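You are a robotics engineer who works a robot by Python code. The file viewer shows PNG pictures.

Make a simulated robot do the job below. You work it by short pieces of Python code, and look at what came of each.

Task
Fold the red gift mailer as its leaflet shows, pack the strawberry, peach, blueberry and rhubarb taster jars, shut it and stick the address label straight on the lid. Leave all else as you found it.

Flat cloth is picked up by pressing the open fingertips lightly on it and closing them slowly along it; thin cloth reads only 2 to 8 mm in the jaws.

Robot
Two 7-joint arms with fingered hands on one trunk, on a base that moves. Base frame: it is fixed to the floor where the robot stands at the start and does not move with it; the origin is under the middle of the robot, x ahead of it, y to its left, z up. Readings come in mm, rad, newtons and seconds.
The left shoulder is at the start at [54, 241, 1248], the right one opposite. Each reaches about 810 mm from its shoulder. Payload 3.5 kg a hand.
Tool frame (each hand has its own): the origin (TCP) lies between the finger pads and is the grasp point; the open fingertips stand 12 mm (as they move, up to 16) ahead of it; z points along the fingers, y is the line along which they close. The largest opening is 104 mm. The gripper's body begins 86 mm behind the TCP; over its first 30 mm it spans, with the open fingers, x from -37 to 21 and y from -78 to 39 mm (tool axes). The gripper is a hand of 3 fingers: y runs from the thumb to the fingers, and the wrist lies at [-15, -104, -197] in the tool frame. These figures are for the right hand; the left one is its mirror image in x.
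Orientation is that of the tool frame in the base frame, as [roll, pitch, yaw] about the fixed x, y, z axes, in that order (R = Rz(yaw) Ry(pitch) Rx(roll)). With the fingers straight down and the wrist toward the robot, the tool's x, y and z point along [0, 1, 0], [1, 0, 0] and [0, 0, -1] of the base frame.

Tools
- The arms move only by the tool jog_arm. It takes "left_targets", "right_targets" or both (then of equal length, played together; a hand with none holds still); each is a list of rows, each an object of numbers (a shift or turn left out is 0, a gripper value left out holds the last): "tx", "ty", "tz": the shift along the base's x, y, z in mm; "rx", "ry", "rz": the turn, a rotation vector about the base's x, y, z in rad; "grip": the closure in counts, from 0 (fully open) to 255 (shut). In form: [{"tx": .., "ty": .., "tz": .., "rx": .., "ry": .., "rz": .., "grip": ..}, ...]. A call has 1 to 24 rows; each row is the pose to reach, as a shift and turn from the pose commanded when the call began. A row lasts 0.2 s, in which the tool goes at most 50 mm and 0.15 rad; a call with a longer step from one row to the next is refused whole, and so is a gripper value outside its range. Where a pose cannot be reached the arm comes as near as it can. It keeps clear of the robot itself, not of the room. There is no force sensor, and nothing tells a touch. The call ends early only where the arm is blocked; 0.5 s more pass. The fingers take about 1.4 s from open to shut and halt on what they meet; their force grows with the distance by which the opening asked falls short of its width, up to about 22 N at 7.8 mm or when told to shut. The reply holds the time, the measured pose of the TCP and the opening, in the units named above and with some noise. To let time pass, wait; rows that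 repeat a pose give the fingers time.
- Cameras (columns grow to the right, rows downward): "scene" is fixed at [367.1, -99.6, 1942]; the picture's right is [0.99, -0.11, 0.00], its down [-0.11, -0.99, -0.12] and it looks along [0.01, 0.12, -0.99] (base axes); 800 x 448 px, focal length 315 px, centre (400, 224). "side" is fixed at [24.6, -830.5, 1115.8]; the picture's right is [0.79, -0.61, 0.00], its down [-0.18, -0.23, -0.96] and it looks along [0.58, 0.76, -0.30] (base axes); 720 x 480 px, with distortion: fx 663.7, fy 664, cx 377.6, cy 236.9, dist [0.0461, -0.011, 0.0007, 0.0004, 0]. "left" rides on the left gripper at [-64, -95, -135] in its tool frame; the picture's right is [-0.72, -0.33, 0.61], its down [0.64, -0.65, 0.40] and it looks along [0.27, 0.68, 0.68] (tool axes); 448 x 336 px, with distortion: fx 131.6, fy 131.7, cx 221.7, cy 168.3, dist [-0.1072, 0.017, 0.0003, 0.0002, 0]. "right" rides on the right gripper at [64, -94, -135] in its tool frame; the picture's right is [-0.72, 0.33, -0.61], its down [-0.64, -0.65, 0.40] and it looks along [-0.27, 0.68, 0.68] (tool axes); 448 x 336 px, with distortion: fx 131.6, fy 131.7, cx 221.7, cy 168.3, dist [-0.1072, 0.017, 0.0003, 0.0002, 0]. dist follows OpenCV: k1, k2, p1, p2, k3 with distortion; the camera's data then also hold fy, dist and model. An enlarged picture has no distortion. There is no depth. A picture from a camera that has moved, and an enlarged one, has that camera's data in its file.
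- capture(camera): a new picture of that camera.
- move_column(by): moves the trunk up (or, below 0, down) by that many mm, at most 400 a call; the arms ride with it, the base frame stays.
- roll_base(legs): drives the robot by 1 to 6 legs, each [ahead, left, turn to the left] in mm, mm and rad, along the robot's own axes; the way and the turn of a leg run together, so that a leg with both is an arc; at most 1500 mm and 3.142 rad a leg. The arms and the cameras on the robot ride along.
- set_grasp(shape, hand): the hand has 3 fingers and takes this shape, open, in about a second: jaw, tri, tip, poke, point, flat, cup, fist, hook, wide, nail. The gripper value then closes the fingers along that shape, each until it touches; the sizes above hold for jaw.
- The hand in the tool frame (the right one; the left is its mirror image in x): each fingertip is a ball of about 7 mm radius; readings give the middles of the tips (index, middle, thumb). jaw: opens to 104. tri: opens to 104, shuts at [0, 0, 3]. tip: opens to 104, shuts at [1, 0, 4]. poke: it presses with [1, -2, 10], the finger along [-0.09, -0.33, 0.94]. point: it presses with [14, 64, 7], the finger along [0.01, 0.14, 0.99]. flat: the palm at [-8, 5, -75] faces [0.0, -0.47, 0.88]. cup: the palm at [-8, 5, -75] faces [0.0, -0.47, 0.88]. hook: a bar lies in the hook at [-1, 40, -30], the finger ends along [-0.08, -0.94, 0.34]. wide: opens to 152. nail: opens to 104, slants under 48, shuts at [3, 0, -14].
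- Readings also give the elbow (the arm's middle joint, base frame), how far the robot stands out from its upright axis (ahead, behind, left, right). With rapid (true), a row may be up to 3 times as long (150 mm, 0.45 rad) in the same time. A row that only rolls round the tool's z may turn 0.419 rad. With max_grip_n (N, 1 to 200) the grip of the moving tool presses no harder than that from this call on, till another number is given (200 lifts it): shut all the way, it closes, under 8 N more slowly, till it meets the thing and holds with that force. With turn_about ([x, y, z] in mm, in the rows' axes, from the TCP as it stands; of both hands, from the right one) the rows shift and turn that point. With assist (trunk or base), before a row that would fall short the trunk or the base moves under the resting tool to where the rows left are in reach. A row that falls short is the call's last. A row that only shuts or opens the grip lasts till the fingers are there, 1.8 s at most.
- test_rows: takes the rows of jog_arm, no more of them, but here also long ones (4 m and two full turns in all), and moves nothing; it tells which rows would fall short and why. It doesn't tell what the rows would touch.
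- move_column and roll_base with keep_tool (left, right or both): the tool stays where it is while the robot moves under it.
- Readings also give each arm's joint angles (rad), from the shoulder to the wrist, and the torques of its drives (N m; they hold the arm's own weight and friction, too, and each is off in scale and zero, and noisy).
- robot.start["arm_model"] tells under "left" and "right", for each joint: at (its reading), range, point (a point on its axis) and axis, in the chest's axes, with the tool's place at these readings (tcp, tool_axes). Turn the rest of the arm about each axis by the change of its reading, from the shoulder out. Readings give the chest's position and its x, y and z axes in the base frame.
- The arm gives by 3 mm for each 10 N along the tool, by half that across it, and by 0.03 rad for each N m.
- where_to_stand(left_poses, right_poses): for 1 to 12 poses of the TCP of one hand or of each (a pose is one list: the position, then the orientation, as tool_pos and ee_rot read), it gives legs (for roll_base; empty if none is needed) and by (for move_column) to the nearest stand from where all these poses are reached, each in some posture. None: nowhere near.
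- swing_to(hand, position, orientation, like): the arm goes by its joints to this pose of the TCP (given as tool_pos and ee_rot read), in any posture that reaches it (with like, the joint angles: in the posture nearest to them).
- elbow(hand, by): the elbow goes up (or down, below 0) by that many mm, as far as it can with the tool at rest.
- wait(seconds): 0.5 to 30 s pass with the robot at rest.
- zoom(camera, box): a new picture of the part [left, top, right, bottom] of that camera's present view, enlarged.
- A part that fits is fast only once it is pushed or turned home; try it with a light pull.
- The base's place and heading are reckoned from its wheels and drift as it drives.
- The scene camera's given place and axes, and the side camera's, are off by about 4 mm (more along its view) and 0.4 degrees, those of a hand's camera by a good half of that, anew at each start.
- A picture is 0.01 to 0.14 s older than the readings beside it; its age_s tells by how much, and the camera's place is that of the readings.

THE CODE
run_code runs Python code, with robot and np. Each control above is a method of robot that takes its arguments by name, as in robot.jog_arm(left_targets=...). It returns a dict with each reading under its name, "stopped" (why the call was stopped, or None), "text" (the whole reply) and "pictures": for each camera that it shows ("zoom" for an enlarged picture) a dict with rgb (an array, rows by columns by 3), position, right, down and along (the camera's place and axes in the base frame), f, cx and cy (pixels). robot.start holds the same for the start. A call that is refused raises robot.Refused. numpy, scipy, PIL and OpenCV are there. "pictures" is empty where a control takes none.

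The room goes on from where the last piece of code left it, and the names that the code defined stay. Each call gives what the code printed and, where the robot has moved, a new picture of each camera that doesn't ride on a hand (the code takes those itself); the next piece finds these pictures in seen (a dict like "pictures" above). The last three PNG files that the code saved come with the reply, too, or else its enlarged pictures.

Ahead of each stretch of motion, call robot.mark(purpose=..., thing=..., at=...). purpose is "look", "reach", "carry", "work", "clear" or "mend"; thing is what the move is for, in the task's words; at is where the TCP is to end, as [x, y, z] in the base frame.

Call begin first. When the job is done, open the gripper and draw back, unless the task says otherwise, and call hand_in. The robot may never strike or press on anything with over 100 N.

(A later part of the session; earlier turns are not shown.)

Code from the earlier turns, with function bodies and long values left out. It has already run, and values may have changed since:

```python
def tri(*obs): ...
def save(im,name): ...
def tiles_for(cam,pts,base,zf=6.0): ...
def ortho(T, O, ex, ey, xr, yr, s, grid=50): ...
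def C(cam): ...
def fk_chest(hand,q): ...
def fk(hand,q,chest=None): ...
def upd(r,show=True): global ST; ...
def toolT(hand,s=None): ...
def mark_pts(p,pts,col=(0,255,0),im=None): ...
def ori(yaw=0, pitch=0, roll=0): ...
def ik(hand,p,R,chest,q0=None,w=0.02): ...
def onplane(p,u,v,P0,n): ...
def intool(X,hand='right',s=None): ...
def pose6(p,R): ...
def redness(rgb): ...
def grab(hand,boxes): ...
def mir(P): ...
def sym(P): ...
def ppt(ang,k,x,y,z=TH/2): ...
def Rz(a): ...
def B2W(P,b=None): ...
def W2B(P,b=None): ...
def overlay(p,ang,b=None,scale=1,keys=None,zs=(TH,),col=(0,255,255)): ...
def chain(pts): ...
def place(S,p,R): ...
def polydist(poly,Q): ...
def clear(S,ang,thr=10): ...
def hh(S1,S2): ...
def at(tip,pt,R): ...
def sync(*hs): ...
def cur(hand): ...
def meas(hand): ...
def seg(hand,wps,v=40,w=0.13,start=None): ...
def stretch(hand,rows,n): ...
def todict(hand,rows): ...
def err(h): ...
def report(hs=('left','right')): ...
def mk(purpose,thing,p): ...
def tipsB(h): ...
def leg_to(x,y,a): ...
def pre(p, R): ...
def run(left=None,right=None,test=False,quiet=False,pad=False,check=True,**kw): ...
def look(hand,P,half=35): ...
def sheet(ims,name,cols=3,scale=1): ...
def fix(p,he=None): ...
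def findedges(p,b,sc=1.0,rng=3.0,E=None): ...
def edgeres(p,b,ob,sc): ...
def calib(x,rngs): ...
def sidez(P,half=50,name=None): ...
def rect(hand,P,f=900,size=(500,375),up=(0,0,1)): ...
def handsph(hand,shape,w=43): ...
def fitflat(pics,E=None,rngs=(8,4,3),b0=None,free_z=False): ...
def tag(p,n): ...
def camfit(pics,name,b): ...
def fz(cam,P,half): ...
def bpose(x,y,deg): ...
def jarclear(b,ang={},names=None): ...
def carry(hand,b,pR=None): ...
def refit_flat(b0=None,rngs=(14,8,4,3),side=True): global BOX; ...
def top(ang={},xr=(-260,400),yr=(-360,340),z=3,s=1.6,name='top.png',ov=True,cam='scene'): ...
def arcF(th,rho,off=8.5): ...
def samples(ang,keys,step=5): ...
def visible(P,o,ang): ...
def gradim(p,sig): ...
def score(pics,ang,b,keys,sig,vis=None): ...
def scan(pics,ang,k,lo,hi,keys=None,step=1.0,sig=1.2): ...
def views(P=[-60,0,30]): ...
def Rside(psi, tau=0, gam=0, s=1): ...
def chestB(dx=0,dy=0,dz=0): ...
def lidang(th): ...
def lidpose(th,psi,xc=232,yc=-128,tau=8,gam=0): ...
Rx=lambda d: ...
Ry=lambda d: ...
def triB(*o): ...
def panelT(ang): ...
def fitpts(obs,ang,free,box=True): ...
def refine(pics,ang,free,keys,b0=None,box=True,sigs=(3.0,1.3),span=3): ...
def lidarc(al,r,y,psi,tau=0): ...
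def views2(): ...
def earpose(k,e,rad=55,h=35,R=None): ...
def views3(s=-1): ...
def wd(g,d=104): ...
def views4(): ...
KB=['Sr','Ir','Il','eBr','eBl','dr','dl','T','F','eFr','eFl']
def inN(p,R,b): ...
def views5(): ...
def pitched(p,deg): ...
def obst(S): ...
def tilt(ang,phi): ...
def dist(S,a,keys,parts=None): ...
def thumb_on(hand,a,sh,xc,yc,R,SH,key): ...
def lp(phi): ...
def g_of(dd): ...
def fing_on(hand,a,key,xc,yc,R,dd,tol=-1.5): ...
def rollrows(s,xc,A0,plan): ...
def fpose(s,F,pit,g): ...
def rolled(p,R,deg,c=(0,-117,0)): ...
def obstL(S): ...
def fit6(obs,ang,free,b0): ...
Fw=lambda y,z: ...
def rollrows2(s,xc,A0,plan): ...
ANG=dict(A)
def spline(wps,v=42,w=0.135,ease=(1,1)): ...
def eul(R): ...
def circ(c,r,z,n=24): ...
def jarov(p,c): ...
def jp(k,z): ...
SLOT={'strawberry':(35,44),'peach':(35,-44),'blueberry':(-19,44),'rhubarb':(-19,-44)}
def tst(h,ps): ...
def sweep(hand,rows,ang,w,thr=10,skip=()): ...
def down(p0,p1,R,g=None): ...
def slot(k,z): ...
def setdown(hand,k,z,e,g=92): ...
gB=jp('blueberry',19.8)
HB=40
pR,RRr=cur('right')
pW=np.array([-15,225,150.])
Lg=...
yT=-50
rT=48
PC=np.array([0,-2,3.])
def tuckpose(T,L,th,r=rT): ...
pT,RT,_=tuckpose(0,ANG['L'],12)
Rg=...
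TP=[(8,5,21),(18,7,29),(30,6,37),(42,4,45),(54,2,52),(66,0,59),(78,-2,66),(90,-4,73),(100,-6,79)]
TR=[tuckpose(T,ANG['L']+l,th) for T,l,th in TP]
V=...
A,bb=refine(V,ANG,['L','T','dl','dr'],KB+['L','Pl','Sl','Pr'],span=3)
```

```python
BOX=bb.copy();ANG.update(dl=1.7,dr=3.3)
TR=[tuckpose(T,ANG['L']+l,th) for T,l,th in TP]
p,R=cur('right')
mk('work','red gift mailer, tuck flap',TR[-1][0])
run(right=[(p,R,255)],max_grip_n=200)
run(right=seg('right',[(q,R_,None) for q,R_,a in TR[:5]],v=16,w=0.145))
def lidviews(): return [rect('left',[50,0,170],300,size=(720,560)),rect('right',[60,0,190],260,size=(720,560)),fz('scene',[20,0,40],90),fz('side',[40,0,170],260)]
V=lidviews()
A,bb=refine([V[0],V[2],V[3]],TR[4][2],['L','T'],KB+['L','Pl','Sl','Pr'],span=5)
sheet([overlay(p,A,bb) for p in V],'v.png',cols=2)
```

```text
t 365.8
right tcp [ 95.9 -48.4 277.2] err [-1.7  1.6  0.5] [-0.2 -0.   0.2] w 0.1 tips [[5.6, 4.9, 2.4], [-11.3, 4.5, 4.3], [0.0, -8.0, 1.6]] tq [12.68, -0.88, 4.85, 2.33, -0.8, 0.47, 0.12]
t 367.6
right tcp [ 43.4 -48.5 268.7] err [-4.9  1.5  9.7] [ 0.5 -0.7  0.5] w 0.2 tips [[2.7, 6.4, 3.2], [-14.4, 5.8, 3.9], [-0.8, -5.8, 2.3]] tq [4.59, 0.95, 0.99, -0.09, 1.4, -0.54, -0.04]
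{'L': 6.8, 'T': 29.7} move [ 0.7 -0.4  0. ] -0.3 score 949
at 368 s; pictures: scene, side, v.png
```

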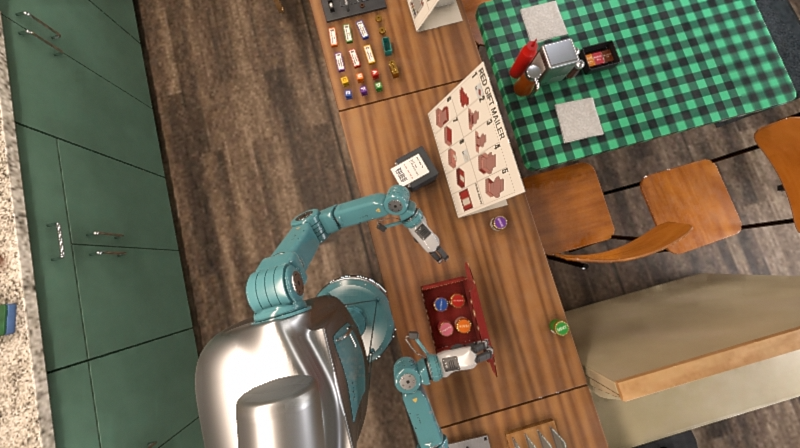

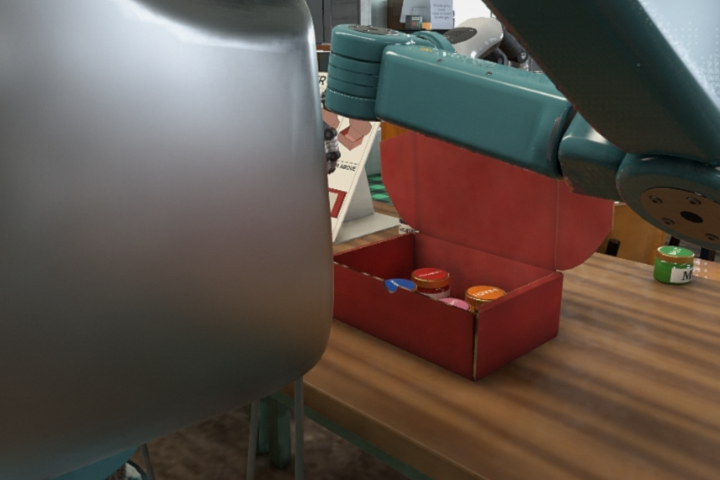

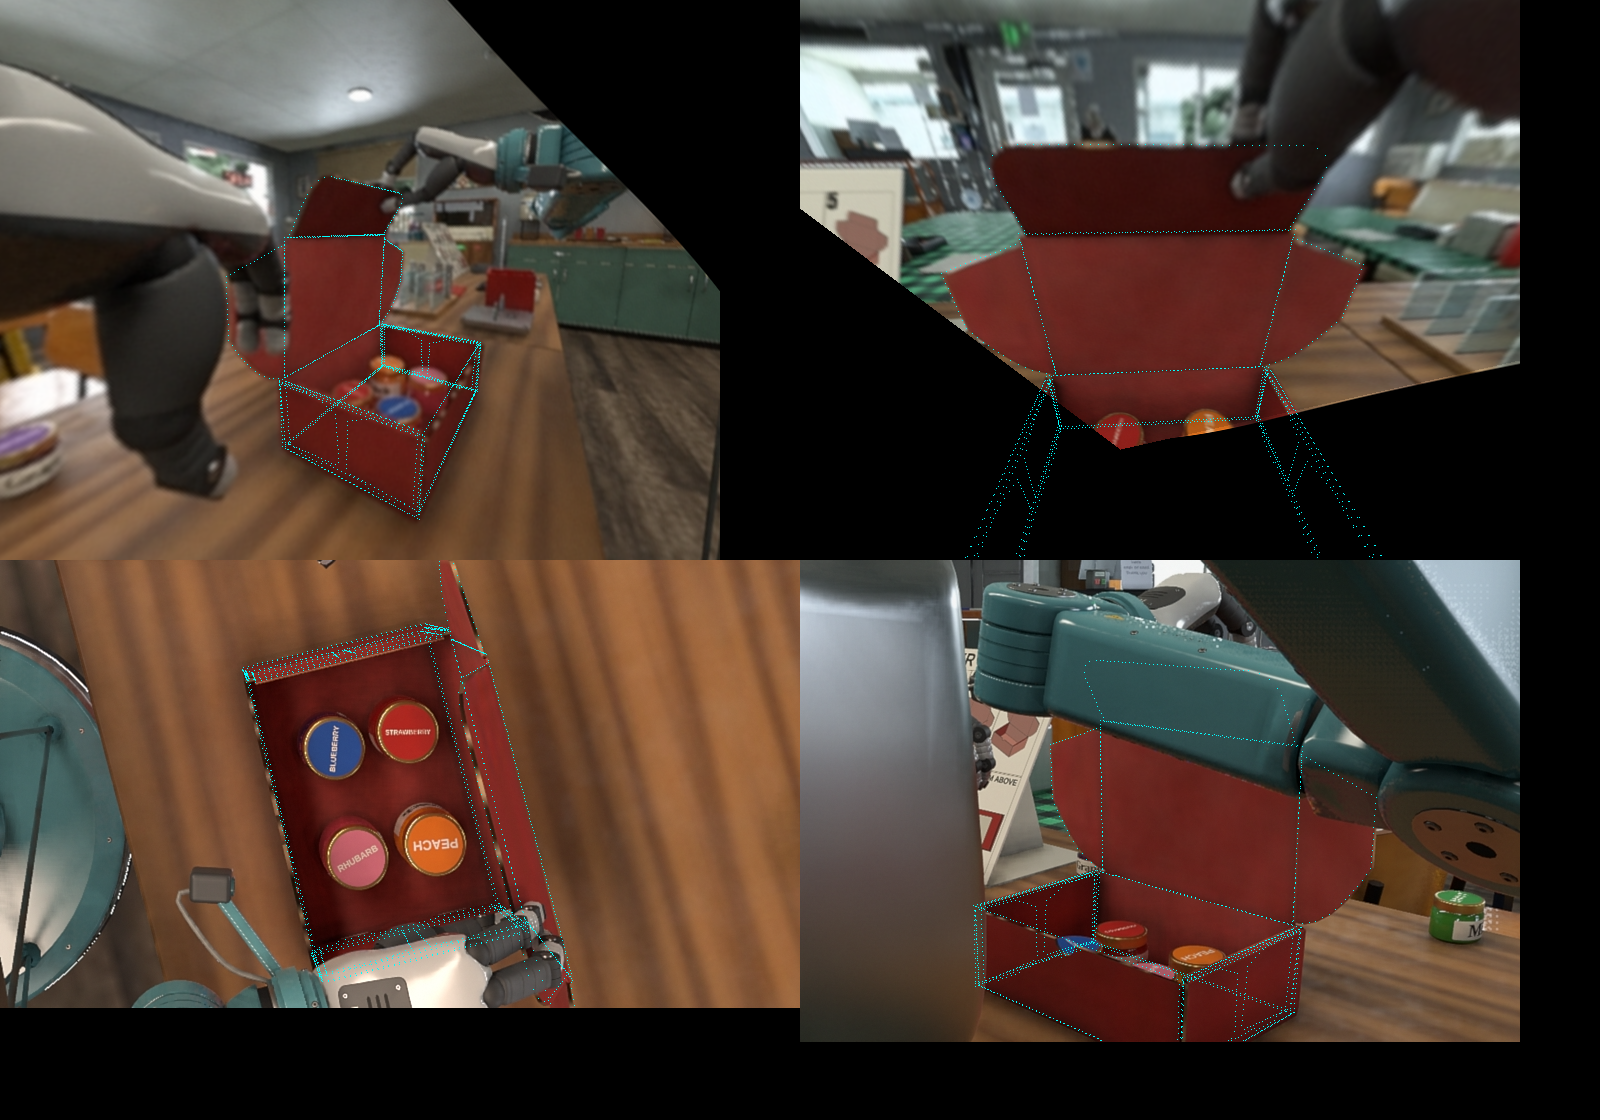

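```python
run(right=seg('right',[(q,R_,None) for q,R_,a in TR[5:8]],v=10,w=0.1))
V=lidviews()
A,bb=refine([V[0],V[1],V[2],V[3]],dict(TR[7][2],T=80),['L','T'],KB+['L','Pl','Sl','Pr'],span=6)
sheet([overlay(p,A,bb) for p in V],'v.png',cols=2)
```

```text
t 369.4
right tcp [ 49.6 -48.5 241.2] err [-3.2  1.5  7.1] [ 0.2 -0.5  0.2] w 0.2 tips [[3.5, 5.1, 3.5], [-13.0, 5.1, 4.6], [-1.9, -7.1, 1.9]] tq [6.47, -0.25, 2.57, 1.62, 0.62, 0.04, 0.11]
{'L': -3.2, 'T': 81.7} move [ 0.8 -2.2  0. ] -0.4 score 990
at 369 s; pictures: scene, side, v.png
```

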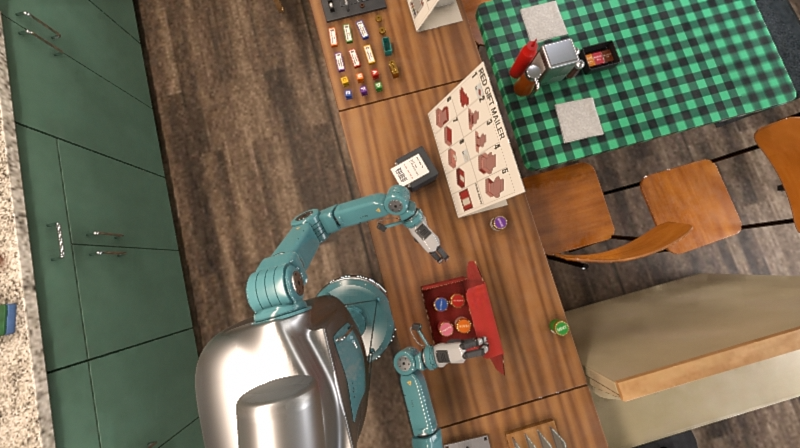

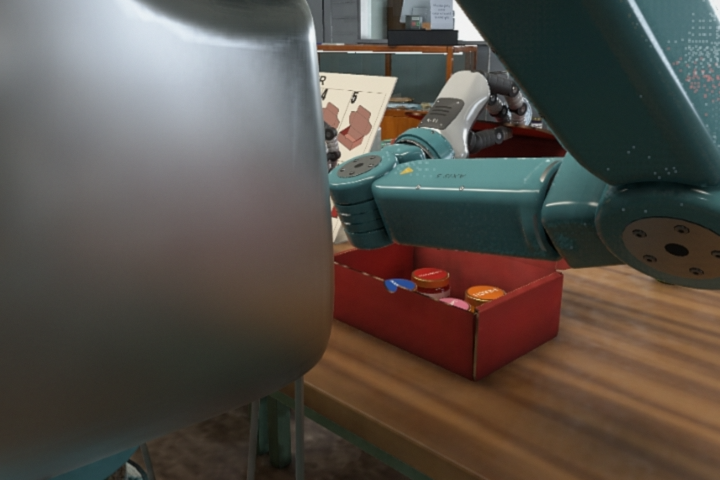

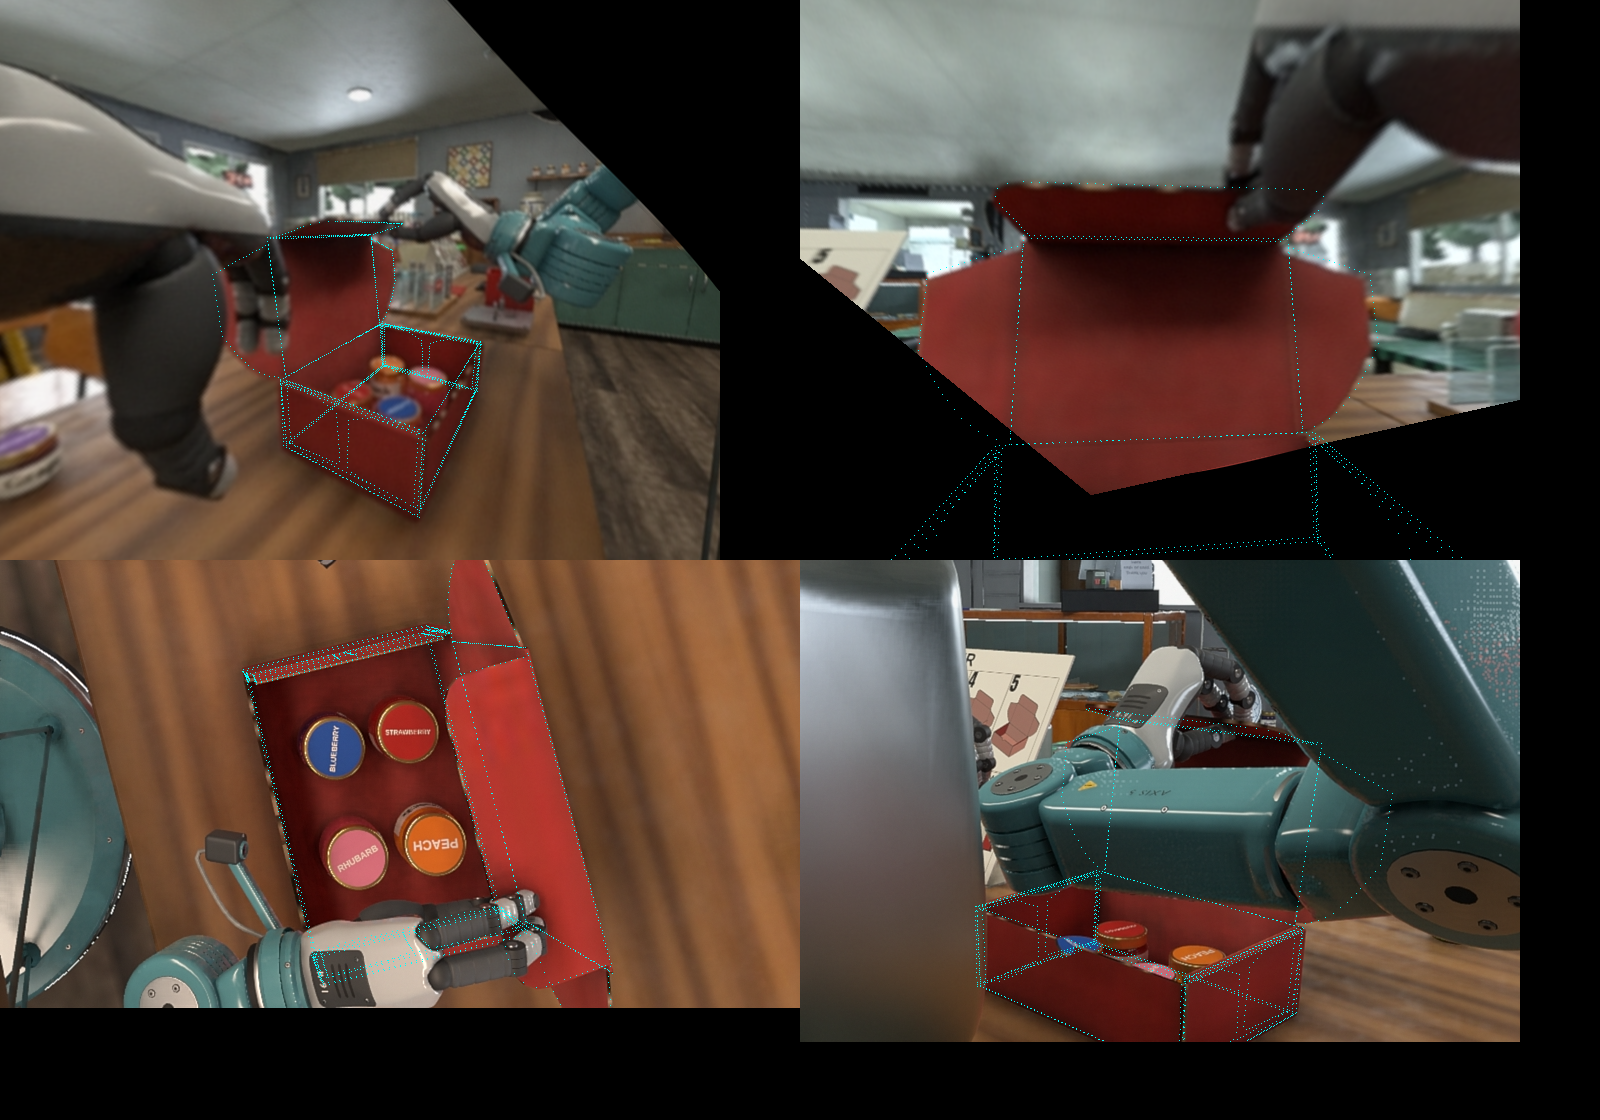

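```python
BOX=bb.copy()
ex=[tuckpose(100,-5,78),tuckpose(112,-4,83)]
run(right=seg('right',[(q,R_,None) for q,R_,a in ex],v=10,w=0.1))
V=lidviews();A,bb=refine(V,dict(ex[-1][2],T=102),['L','T'],KB+['L','Pl','Sl','Pr'],span=6)
p,R=cur('right')
mk('clear','red gift mailer, tuck flap',p+[-45,0,18])
run(right=[(p+[0,0,4],ori(0,80),200),(p+[-2,0,11],ori(0,76),150),(p+[-4,0,16],ori(0,73),130),(p+[-4,0,17],ori(0,73),130)])
V=lidviews();A,bb=refine(V,dict(A,T=75,L=-1),['L','T','dl','dr'],KB+['L','Pl','Sl','Pr'],span=6)
sheet([overlay(p,A,bb) for p in V],'v.png',cols=2)
print(clear(place(handsph('right','jaw',51),*meas('right')),A,25))
```

```text
t 370.5
right tcp [ 47.1 -47.6 222.6] err [-4.3  2.4  7.6] [ 0.1 -0.6  0.6] w 0.2 tips [[5.1, 3.9, 2.9], [-13.2, 3.6, 3.7], [-1.6, -7.9, 1.7]] tq [6.1, 1.3, 2.56, 1.81, 0.79, -0.41, -0.03]
{'L': -3.6, 'T': 103.9} move [-0.3  0.   0. ] 0.0 score 941
t 371.8
right tcp [ 46.2 -50.2 234.3] err [-1.2 -0.2  2.3] [-0.1  0.2  0.1] w 45.6 tips [[5.4, 35.1, 2.5], [-12.2, 32.5, 3.1], [0.3, -30.6, 2.4]] tq [8.81, -0.96, 3.92, 2.91, -0.82, -0.22, 0.15]
{'L': -2.4, 'T': 68.1, 'dl': 2.0, 'dr': 1.1} move [-0.1 -0.1  0. ] -0.0 score 1032
[('index', 'T', 8.1), ('mid', 'T', 8.1)]
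at 372 s; pictures: scene, side, v.png
```

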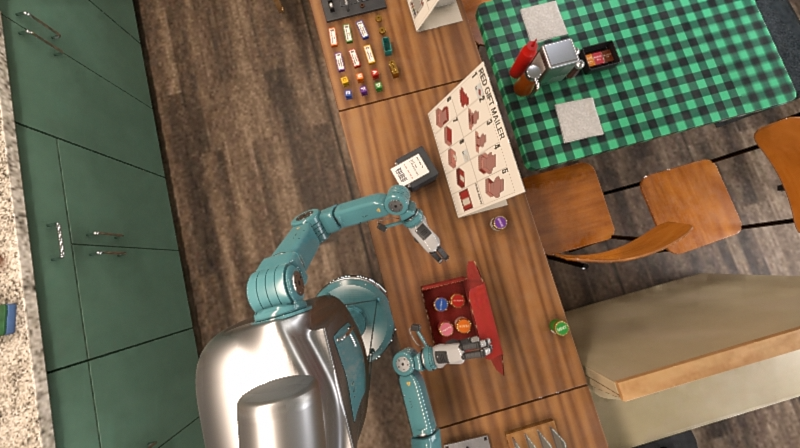

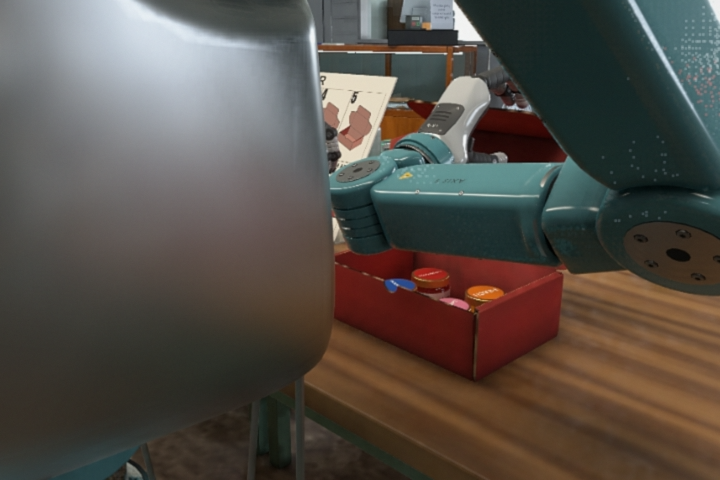

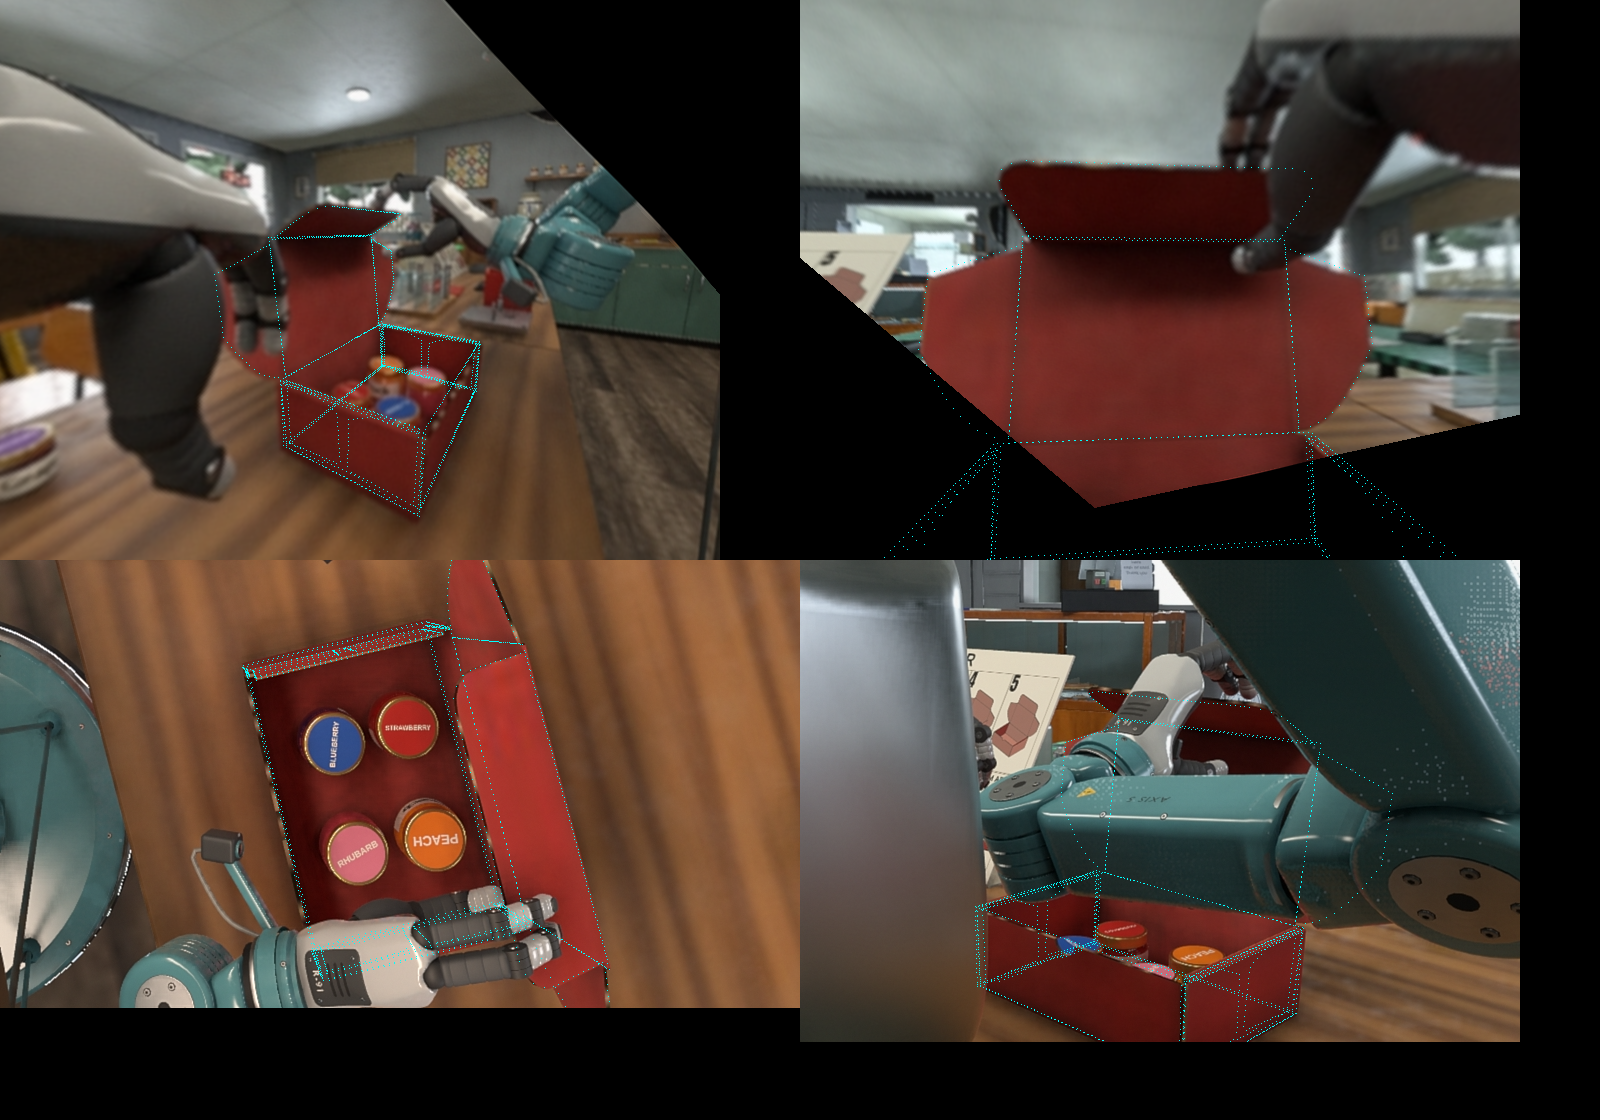

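```python
BOX=bb.copy();ANG.update(L=-2.4,T=68,dl=2,dr=2)
def SHd(hand,dd):
    S=handsph(hand,'jaw',dd-14.6);h=dd/2
    S['thumb']=np.vstack([S['thumb'],[[0,-22-h*0.45,-68,16],[0,-20-h*0.55,-50,13]]]);return S
def dpose(s,a,r,h,e,dd,g0=5.0,tol=-1.0):
    hand='right' if s<0 else 'left';k='dr' if s<0 else 'dl';R=ori(-s*e[0],e[1],-s*e[2]);S0_=SHd(hand,dd);tip=np.array([0,-dd/2,3.]);g=g0
    while True:
        p=ppt(a,k,152+r,s*(105.3+h),-g)-R@tip
        if dist(place({'thumb':S0_['thumb']},p,R),a,[k])>=tol or g>40: break
        g+=0.5
    return p,R,g
a1=dict(ANG,dl=95,dr=95)
res=[]
for psi in(15,25,35,45):
  for th in(10,20,30):
    for rho in(15,30,45):
      for dd in(66,76,86):
        R=ori(psi,th,rho);T=ppt(a1,'dr',152+88,-105.3-42,-7);F=T+R@np.array([0,dd,0.5])
        RL,tL=panelT(a1)['L'];l=(F-tL)@RL
        if not(-14<l[2]<-6 and 105<l[0]-152<138 and -92<l[1]<-45): continue
        p=T-R@np.array([0,-dd/2,3]);S=place(SHd('right',dd),p,R)
        c=clear(S,a1,30);m=lambda P,K:min([x[2] for x in c if x[0] in P and x[1] in K],default=30)
        res.append((psi,th,rho,dd,(l-[152,0,0]).round().tolist(),'T',m(S,['T']),'L',m(['index'],['L']),m(['mid'],['L']),m(['body','thumb'],['L']),'dr',m(['thumb'],['dr']),m(['body','index','mid'],['dr'])))
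for r_ in res: print(r_)
```

```text
(25, 20, 15, 66, [115.0, -89.0, -12.0], 'T', 1.0, 'L', 0.7, 9.1, 26.5, 'dr', -1.0, 11.2)
(35, 20, 15, 66, [115.0, -79.0, -8.0], 'T', -3.3, 'L', -3.7, 6.1, 23.4, 'dr', -1.0, 11.6)
(35, 20, 30, 66, [113.0, -83.0, -11.0], 'T', 5.1, 'L', -0.3, 9.0, 24.2, 'dr', -1.0, 11.3)
(35, 20, 45, 66, [110.0, -87.0, -14.0], 'T', 15.0, 'L', 3.0, 11.1, 30, 'dr', -1.0, 14.0)
(35, 30, 15, 76, [130.0, -80.0, -12.0], 'T', -0.6, 'L', -1.1, 8.6, 30, 'dr', -1.0, 13.5)
(35, 30, 30, 66, [122.0, -91.0, -9.0], 'T', -0.6, 'L', -2.1, 7.2, 30, 'dr', -1.0, 4.8)
(45, 10, 15, 76, [106.0, -59.0, -10.0], 'T', 0.5, 'L', -2.5, 9.5, 13.1, 'dr', -1.0, 20.1)
(45, 20, 15, 76, [118.0, -64.0, -8.0], 'T', -2.5, 'L', -4.0, 8.2, 20.8, 'dr', -1.0, 21.1)
(45, 20, 30, 76, [116.0, -69.0, -13.0], 'T', 7.2, 'L', 1.0, 12.2, 17.7, 'dr', -1.0, 21.5)
(45, 20, 45, 66, [109.0, -77.0, -9.0], 'T', 12.0, 'L', -2.5, 7.2, 24.1, 'dr', -1.0, 14.9)
(45, 30, 15, 86, [135.0, -65.0, -12.0], 'T', 1.0, 'L', -1.0, 11.9, 30, 'dr', -1.0, 24.8)
(45, 30, 30, 76, [127.0, -77.0, -12.0], 'T', 3.7, 'L', 0.4, 11.6, 28.8, 'dr', -1.0, 17.2)
(45, 30, 45, 66, [117.0, -86.0, -10.0], 'T', 8.4, 'L', -1.3, 8.4, 30, 'dr', -1.0, 8.6)
at 372 s; pictures: none, as the robot has not moved
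```

```python
DD=70;GD=round(g_of(DD))
DP=[(2,0,84,57,(42,28,12)),(10,3,84,57,(42,28,13)),(20,6,84,56,(42,27,16)),(31,7,85,54,(43,26,20)),(42,7,85,52,(43,25,24)),(53,6,86,49,(44,24,28)),(64,4,86,47,(44,23,32)),(75,3,87,45,(45,22,35)),(85,2,88,43,(45,21,38)),(96,2,88,42,(45,20,40))]
def stage1(s,A0):
    out=[]
    for gam,l,r,h,e in DP:
        a=dict(A0,dl=gam,dr=gam,L=A0['L']+l);p,R,g=dpose(s,a,r,h,e,DD,tol=-1.5 if gam>5 else 2.5);out.append((p,R,a,g,e))
    return out
def lidrot(p,R,deg,A0):
    c=ppt(A0,'L',152,0);G=Ry(-deg);return c+G@(p-c),G@R
S1={s:stage1(s,ANG) for s in(-1,1)}
for p,R,a,g,e in S1[-1]:
    S=place(SHd('right',DD),p,R);print(a['dr'],p.round(),g,(p+R@[0,-35,3]).round(),(p+R@[0,35,3]).round(),clear(S,a,9))
p,R,a,g,e=S1[-1][-1]
for d in(15,30,45,52):
    q,Q=lidrot(p,R,d,a);aa=dict(a,L=a['L']+d);print('open',round(180-aa['L']-aa['B']),q.round(),clear(place(SHd('right',DD),q,Q),aa,9))
pR,RRr=cur('right');pL,Rl=cur('left')
p0r=S1[-1][0][0];p0l=S1[1][0][0];e0=DP[0][4];e0l=(-e0[0],e0[1],-e0[2])
Ra=spline([(pR,eul(RRr),None),(pR+[-14,-60,4],(6,66,0),None),((35,-200,225),(26,44,6),GD),(p0r+[-22,-62,26],(38,32,10),GD),(p0r+[4,-26,10],e0,GD),(p0r,e0,GD)],v=36)
La=spline([(pL,eul(Rl),None),((35,232,195),(-48,28,-6),GD),(p0l+[-22,62,26],(-42,28,-10),GD),(p0l+[4,26,10],e0l,GD),(p0l,e0l,GD)],v=30)
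for hand,rows in(('right',Ra),('left',La)):
    print(hand,len(rows),[(i,c) for i,(p,R,g) in enumerate(rows) for c in clear(place(SHd(hand,DD),p,R),ANG,8)],[obstL(place(SHd(hand,DD),p,R))[0] for p,R,g in rows])
T2={s:[(p,R,None) for p,R,*_ in S1[s]]+[(*lidrot(S1[s][-1][0],S1[s][-1][1],d,S1[s][-1][2]),None) for d in(15,30,45,52)] for s in(-1,1)}
print(tst('right',[(p,R) for p,R,g in Ra[::2]+T2[-1][::1]][-24:]));print(tst('left',[(p,R) for p,R,g in La[::2]+T2[1]][-24:]))
```

```text
2 [ 135. -146.  177.] 21.0 [ 110. -163.  158.] [ 161. -127.  190.] [('thumb', 'dr', 2.5)]
10 [ 113. -147.  179.] 11.0 [  88. -164.  161.] [ 139. -128.  193.] [('thumb', 'dr', -1.4)]
20 [  97. -145.  179.] 8.5 [  71. -161.  161.] [ 123. -126.  191.] [('thumb', 'dr', -1.5)]
31 [  85. -140.  178.] 6.5 [  59. -156.  161.] [ 112. -120.  190.] [('thumb', 'dr', -1.5)]
42 [  78. -134.  177.] 6.5 [  51. -149.  161.] [ 105. -115.  188.] [('thumb', 'dr', -1.5)]
53 [  74. -126.  178.] 6.5 [  47. -141.  163.] [ 102. -106.  188.] [('thumb', 'dr', -1.5), ('index', 'L', 7.8)]
64 [  74. -118.  178.] 6.5 [  45. -133.  164.] [102. -99. 187.] [('thumb', 'dr', -1.5), ('index', 'L', 3.7), ('index', 'dr', 8.8)]
75 [  73. -109.  179.] 6.5 [  44. -125.  166.] [101. -89. 187.] [('thumb', 'dr', -1.5), ('index', 'L', 0.8)]
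85 [  74. -101.  180.] 6.5 [  45. -117.  168.] [102. -82. 187.] [('thumb', 'dr', -1.5), ('index', 'L', 0.3)]
96 [ 74. -93. 179.] 6.5 [  45. -109.  168.] [102. -73. 186.] [('thumb', 'dr', -1.5), ('index', 'L', 0.3)]
open 79 [ 48. -93. 174.] [('thumb', 'dr', -1.5), ('index', 'L', 0.3)]
open 64 [ 24. -93. 162.] [('thumb', 'dr', -1.5), ('index', 'L', 0.3)]
open 49 [  4. -93. 144.] [('thumb', 'dr', -1.5), ('index', 'L', 0.3)]
open 42 [ -4. -93. 134.] [('thumb', 'dr', -1.5), ('index', 'L', 0.3)]
right 12 [(0, ('index', 'T', 7.9)), (1, ('index', 'T', 5.8)), (11, ('thumb', 'dr', 2.5))] [283, 288, 278, 271, 267, 260, 246, 217, 189, 174, 173, 176]
left 9 [(8, ('thumb', 'dl', 2.5))] [114, 141, 166, 188, 201, 192, 181, 184, 188]
every row is in reach right 
every row is in reach left
at 372 s; pictures: scene, side
```

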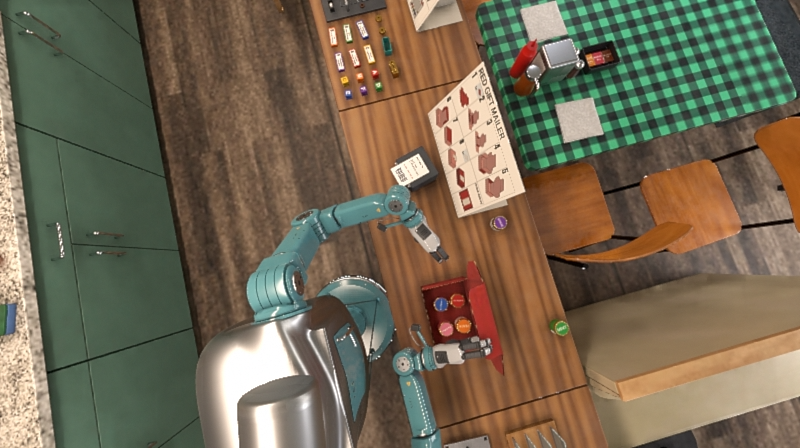

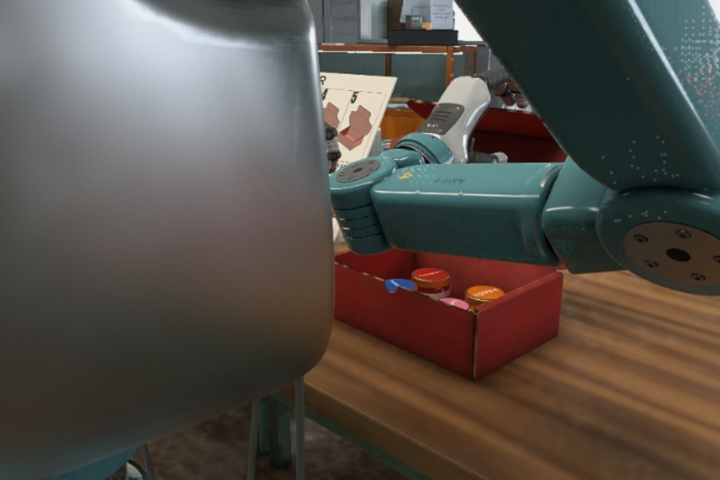

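```python
mk('reach','red gift mailer, dust flaps',p0r)
run(left=La,right=Ra,quiet=True)
def dviews(): return [rect('left',[50,40,150],330,size=(720,560)),rect('right',[50,-40,150],330,size=(720,560)),fz('scene',[30,0,100],100),fz('side',[40,0,150],240)]
V=dviews();A,bb=refine(V,ANG,['L','T','dl','dr'],KB+['L','Pl','Sl','Pr'],span=3)
ims=[overlay(V[2],A,bb),overlay(V[3],A,bb)]
assert abs(A['L']-ANG['L'])<3 and np.linalg.norm(bb[:2]-BOX[:2])<3
mk('work','red gift mailer, dust flaps',S1[-1][-1][0])
run(left=seg('left',[(p,R,None) for p,R,*_ in S1[1][1:5]],v=13),right=seg('right',[(p,R,None) for p,R,*_ in S1[-1][1:5]],v=13))
V=dviews();A,bb=refine(V,dict(S1[1][4][2],L=8,dl=35,dr=35),['L','dl','dr'],KB+['L','Pl','Sl','Pr'],span=7)
sheet(ims+[overlay(p,A,bb) for p in V],'v.png',cols=2)
```

```text
{'L': -1.8, 'T': 70.3, 'dl': 3.3, 'dr': 4.2} move [0.  0.8 0. ] -0.3 score 1383
t 376.8
left tcp [ 78.5 135.  178.5] err [0.7 1.3 1.2] [ 0.1 -0.  -0.2] w 54.1 tips [[-6.3, 34.4, 4.1], [11.5, 33.6, 4.5], [0.1, -35.4, 2.5]] tq [13.3, 1.14, 1.22, 5.07, 0.99, -0.39, 0.04]
right tcp [  76.6 -132.9  180. ] err [-1.2  0.9  2.7] [0.1 0.1 0.4] w 54.8 tips [[6.6, 35.1, 4.3], [-11.8, 33.6, 4.2], [-0.3, -34.8, 2.2]] tq [10.92, 0.5, 5.53, 1.08, 0.19, 0.12, 0.12]
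{'L': 20.9, 'dl': 13.0, 'dr': 12.8} move [-6.  1.  0.] -0.0 score 1359
at 377 s; pictures: scene, side, v.png
```

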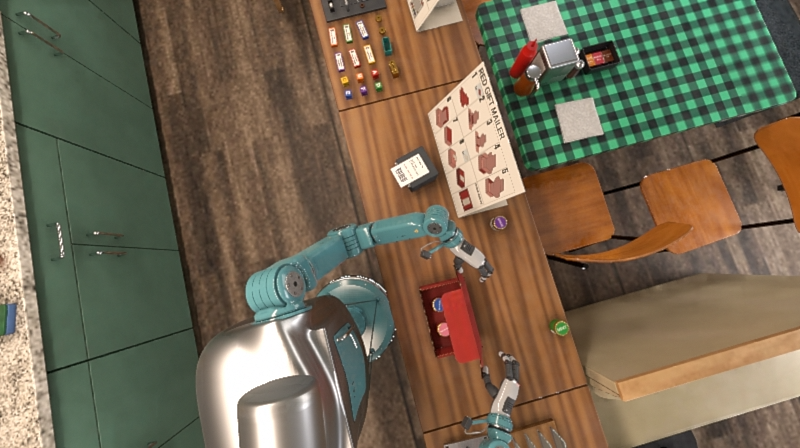

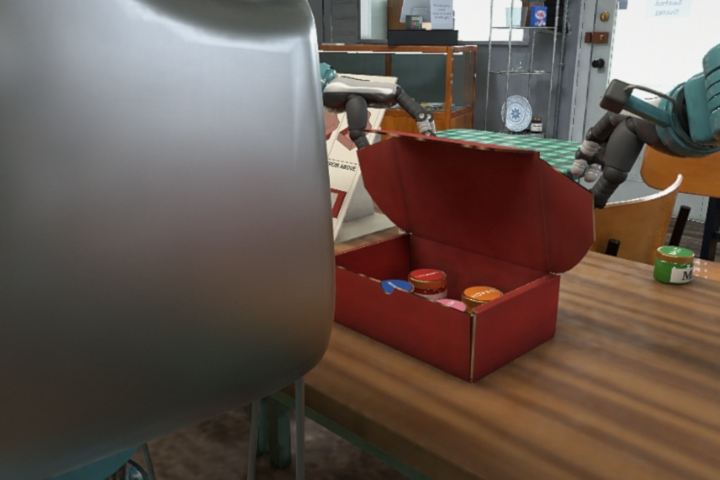

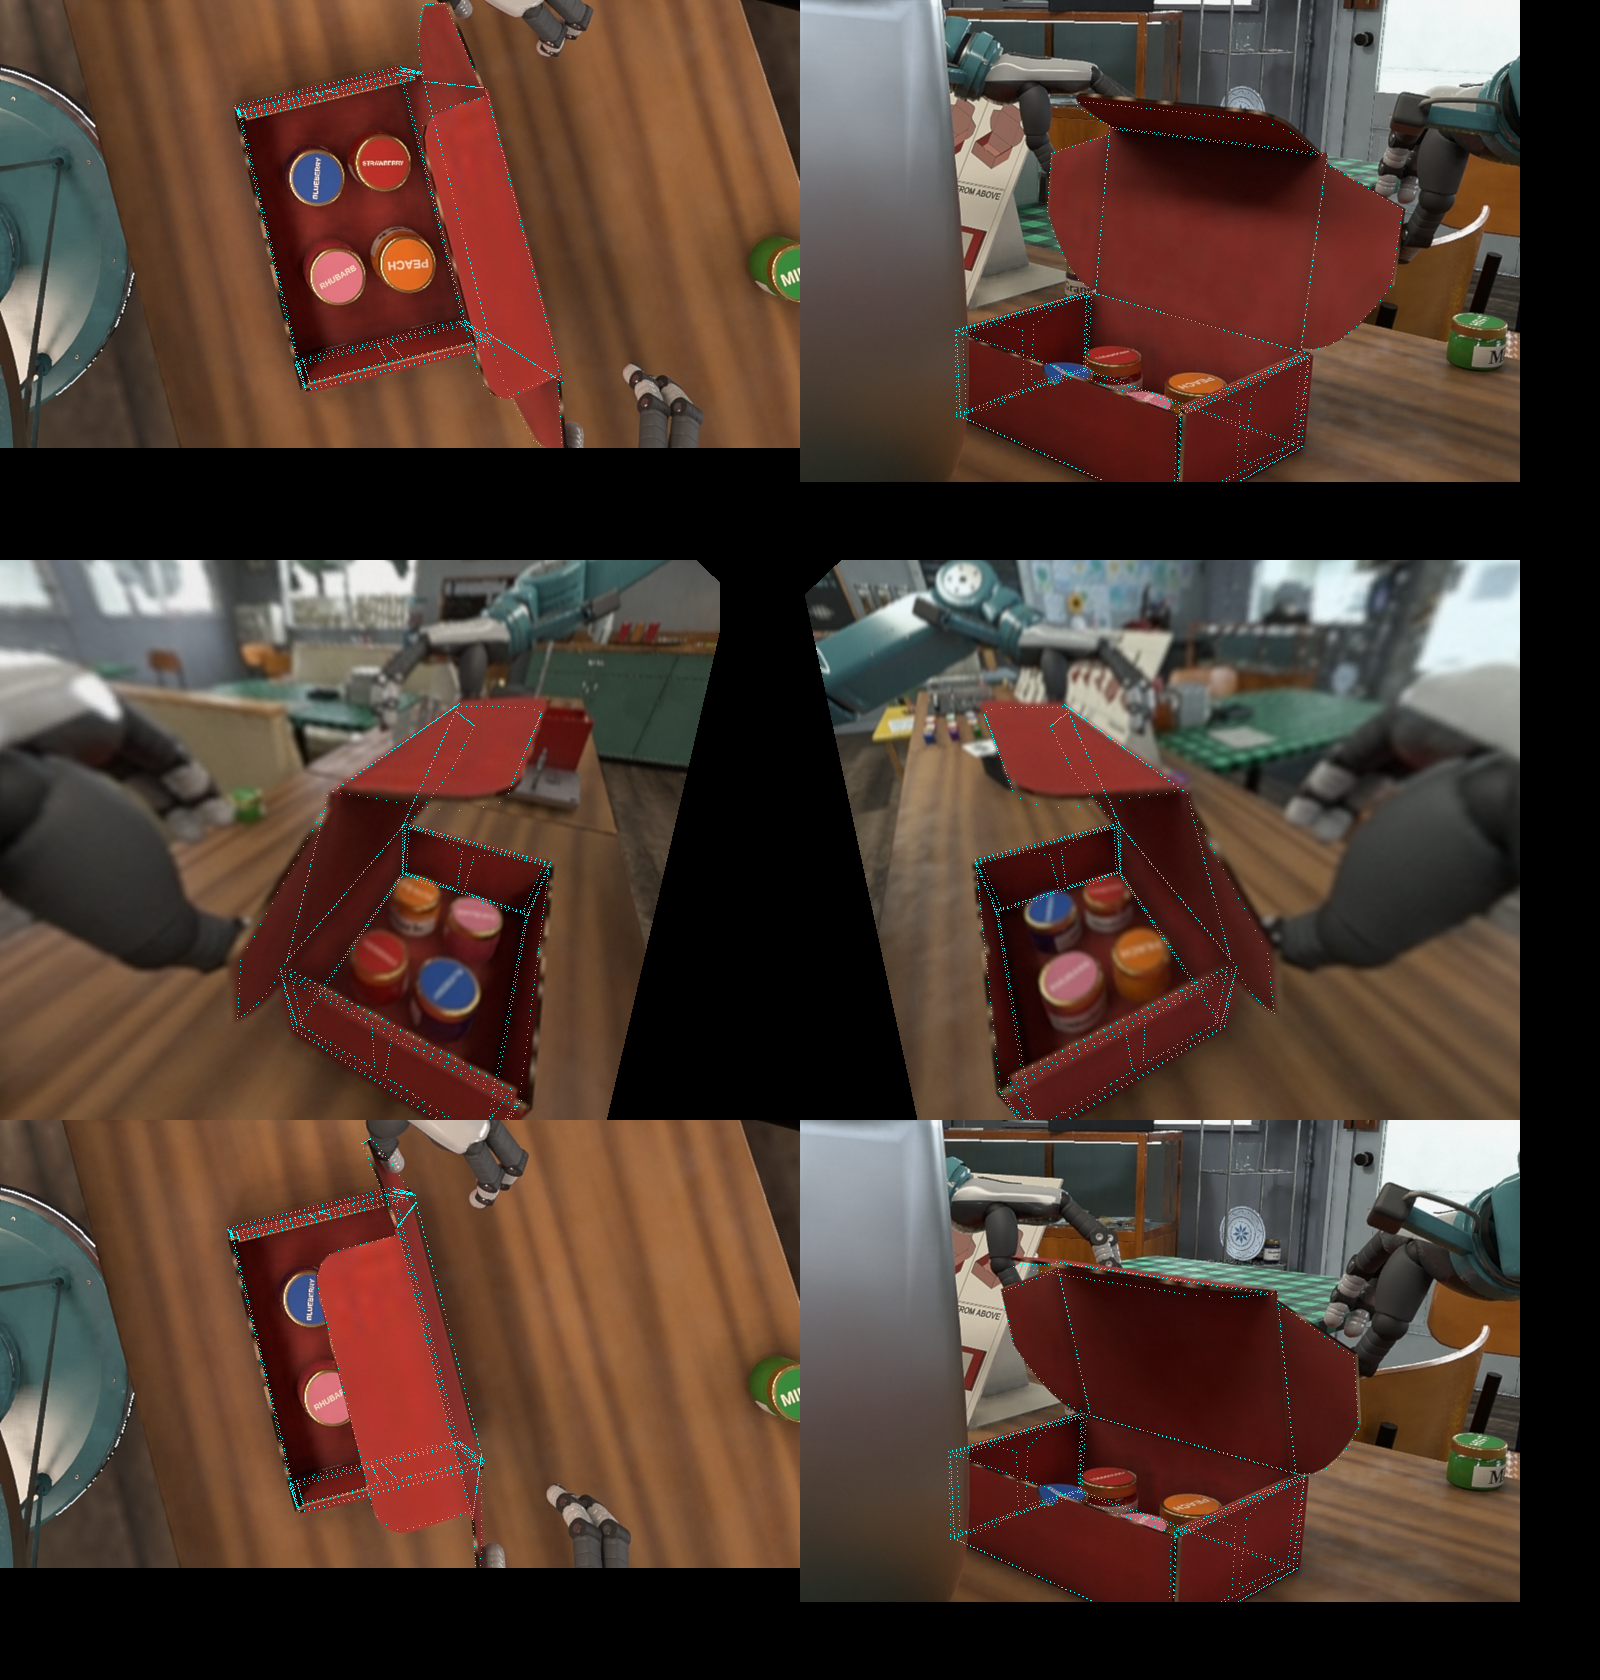

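```python
BOX=bb.copy();Anow=dict(A);ANG.update(T=70,L=3)
def thumb_axis(dd):
    h=dd/2;return np.array([[0,-h,3],[0,-12-h*0.85,-17],[2,-20-h*0.55,-55]])
def epose(s,a,r,ov,e,dd,tol):
    """thumb's side on the flap's free edge, ov mm behind its tip (level)"""
    hand='right' if s<0 else 'left';k='dr' if s<0 else 'dl';R=ori(-s*e[0],e[1],-s*e[2]);S0_=SHd(hand,dd);X=thumb_axis(dd)@R.T
    u=X[0]-X[1];u[2]=0;u/=np.linalg.norm(u);n=np.array([-u[1],u[0],0])*(-s)   # n: inward
    dd_=(X[0]-X)@u;c=np.array([np.interp(ov,dd_,X[:,i]) for i in range(3)])
    E=ppt(a,k,152+r,s*170.3);g=2.0
    while True:
        p=E-n*g-c
        if dist(place({'thumb':S0_['thumb']},p,R),a,[k])>=tol or g>40: break
        g+=0.5
    return p,R,g
EP=[(4,0,(18,38,0),24,2.5),(12,2,(18,38,0),24,-2.5),(22,4,(18,38,0),24,-4),(32,5,(18,38,2),24,-4),(42,5,(18,37,4),23,-3.5),(52,5,(18,36,7),22,-3),(62,5,(18,35,10),21,-2.5),(72,4,(19,33,14),20,-2.5),(80,3,(22,30,20),20,-2)]
DP2=[(86,1,88,44,(29,26,27)),(91,0,88,43,(37,23,34)),(96,0,88,42,(45,20,40))]
def stage1b(s,A0):
    out=[]
    for gam,l,e,ov,tol in EP:
        a=dict(A0,dl=gam,dr=gam,L=A0['L']+l);p,R,g=epose(s,a,97,ov,e,DD,tol);out.append((p,R,a,g,e))
    for gam,l,r,h,e in DP2:
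        a=dict(A0,dl=gam,dr=gam,L=A0['L']+l);p,R,g=dpose(s,a,r,h,e,DD,g0=4,tol=-2.5);out.append((p,R,a,g,e))
    return out
S1={s:stage1b(s,ANG) for s in(-1,1)}
print('now',cur('right')[0].round(),tipsB('right').round())
for p,R,a,g,e in S1[-1]:
    S=place(SHd('right',DD),p,R);Rk,tk=panelT(a)['dr'];print(a['dr'],p.round(),g,'th',(p+R@[0,-35,3]).round(),(((p+R@[0,-35,3])-tk)@Rk-[152,-105.3,0]).round(),'f',(p+R@[0,35,3]).round(),clear(S,a,9))
print(tst('right',[(p,R) for p,R,*_ in S1[-1]]),tst('left',[(p,R) for p,R,*_ in S1[1]]))
```

```text
now [  84. -135.  177.] [[ 106. -110.  193.]
 [ 116. -123.  185.]
 [  56. -150.  165.]]
4 [ 129. -167.  177.] 12.5 th [ 104. -175.  153.] [ 76. -68. -26.] f [ 157. -158.  196.] [('thumb', 'dr', 2.8)]
12 [ 115. -161.  176.] 7.0 th [  90. -169.  153.] [ 75. -60. -23.] f [ 143. -152.  196.] [('thumb', 'dr', -2.5)]
22 [ 100. -156.  175.] 6.0 th [  76. -164.  151.] [ 75. -55. -20.] f [ 128. -147.  194.] [('thumb', 'dr', -3.8)]
32 [  89. -151.  174.] 6.0 th [  64. -159.  150.] [ 74. -51. -17.] f [ 117. -143.  193.] [('thumb', 'dr', -4.0)]
42 [  80. -146.  173.] 7.0 th [  54. -152.  150.] [ 75. -49. -14.] f [ 108. -138.  192.] [('thumb', 'dr', -3.3)]
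52 [  72. -138.  173.] 7.5 th [  46. -144.  150.] [ 76. -47. -10.] f [ 101. -131.  191.] [('thumb', 'dr', -3.0)]
62 [  65. -129.  173.] 8.0 th [  39. -134.  150.] [ 77. -46.  -7.] f [  95. -123.  190.] [('thumb', 'dr', -2.5)]
72 [  65. -122.  173.] 12.5 th [  37. -126.  152.] [ 78. -44.  -6.] f [  95. -116.  189.] [('thumb', 'dr', -2.1)]
80 [  70. -115.  171.] 20.5 th [  41. -119.  152.] [ 77. -39.  -6.] f [ 102. -108.  185.] [('thumb', 'dr', -2.0)]
86 [  67. -108.  181.] 5.5 th [  37. -115.  164.] [ 88. -44.  -5.] f [ 99. -97. 192.] [('thumb', 'dr', -2.5), ('index', 'L', 6.7)]
91 [  69. -100.  179.] 5.5 th [  39. -112.  165.] [ 88. -43.  -5.] f [ 99. -85. 188.] [('thumb', 'dr', -2.5), ('index', 'L', 4.8)]
96 [ 69. -92. 177.] 5.5 th [  39. -108.  165.] [ 88. -42.  -6.] f [ 97. -72. 184.] [('thumb', 'dr', -2.5), ('index', 'L', 1.8)]
every row is in reach right  every row is in reach left
at 377 s; pictures: scene, side
```

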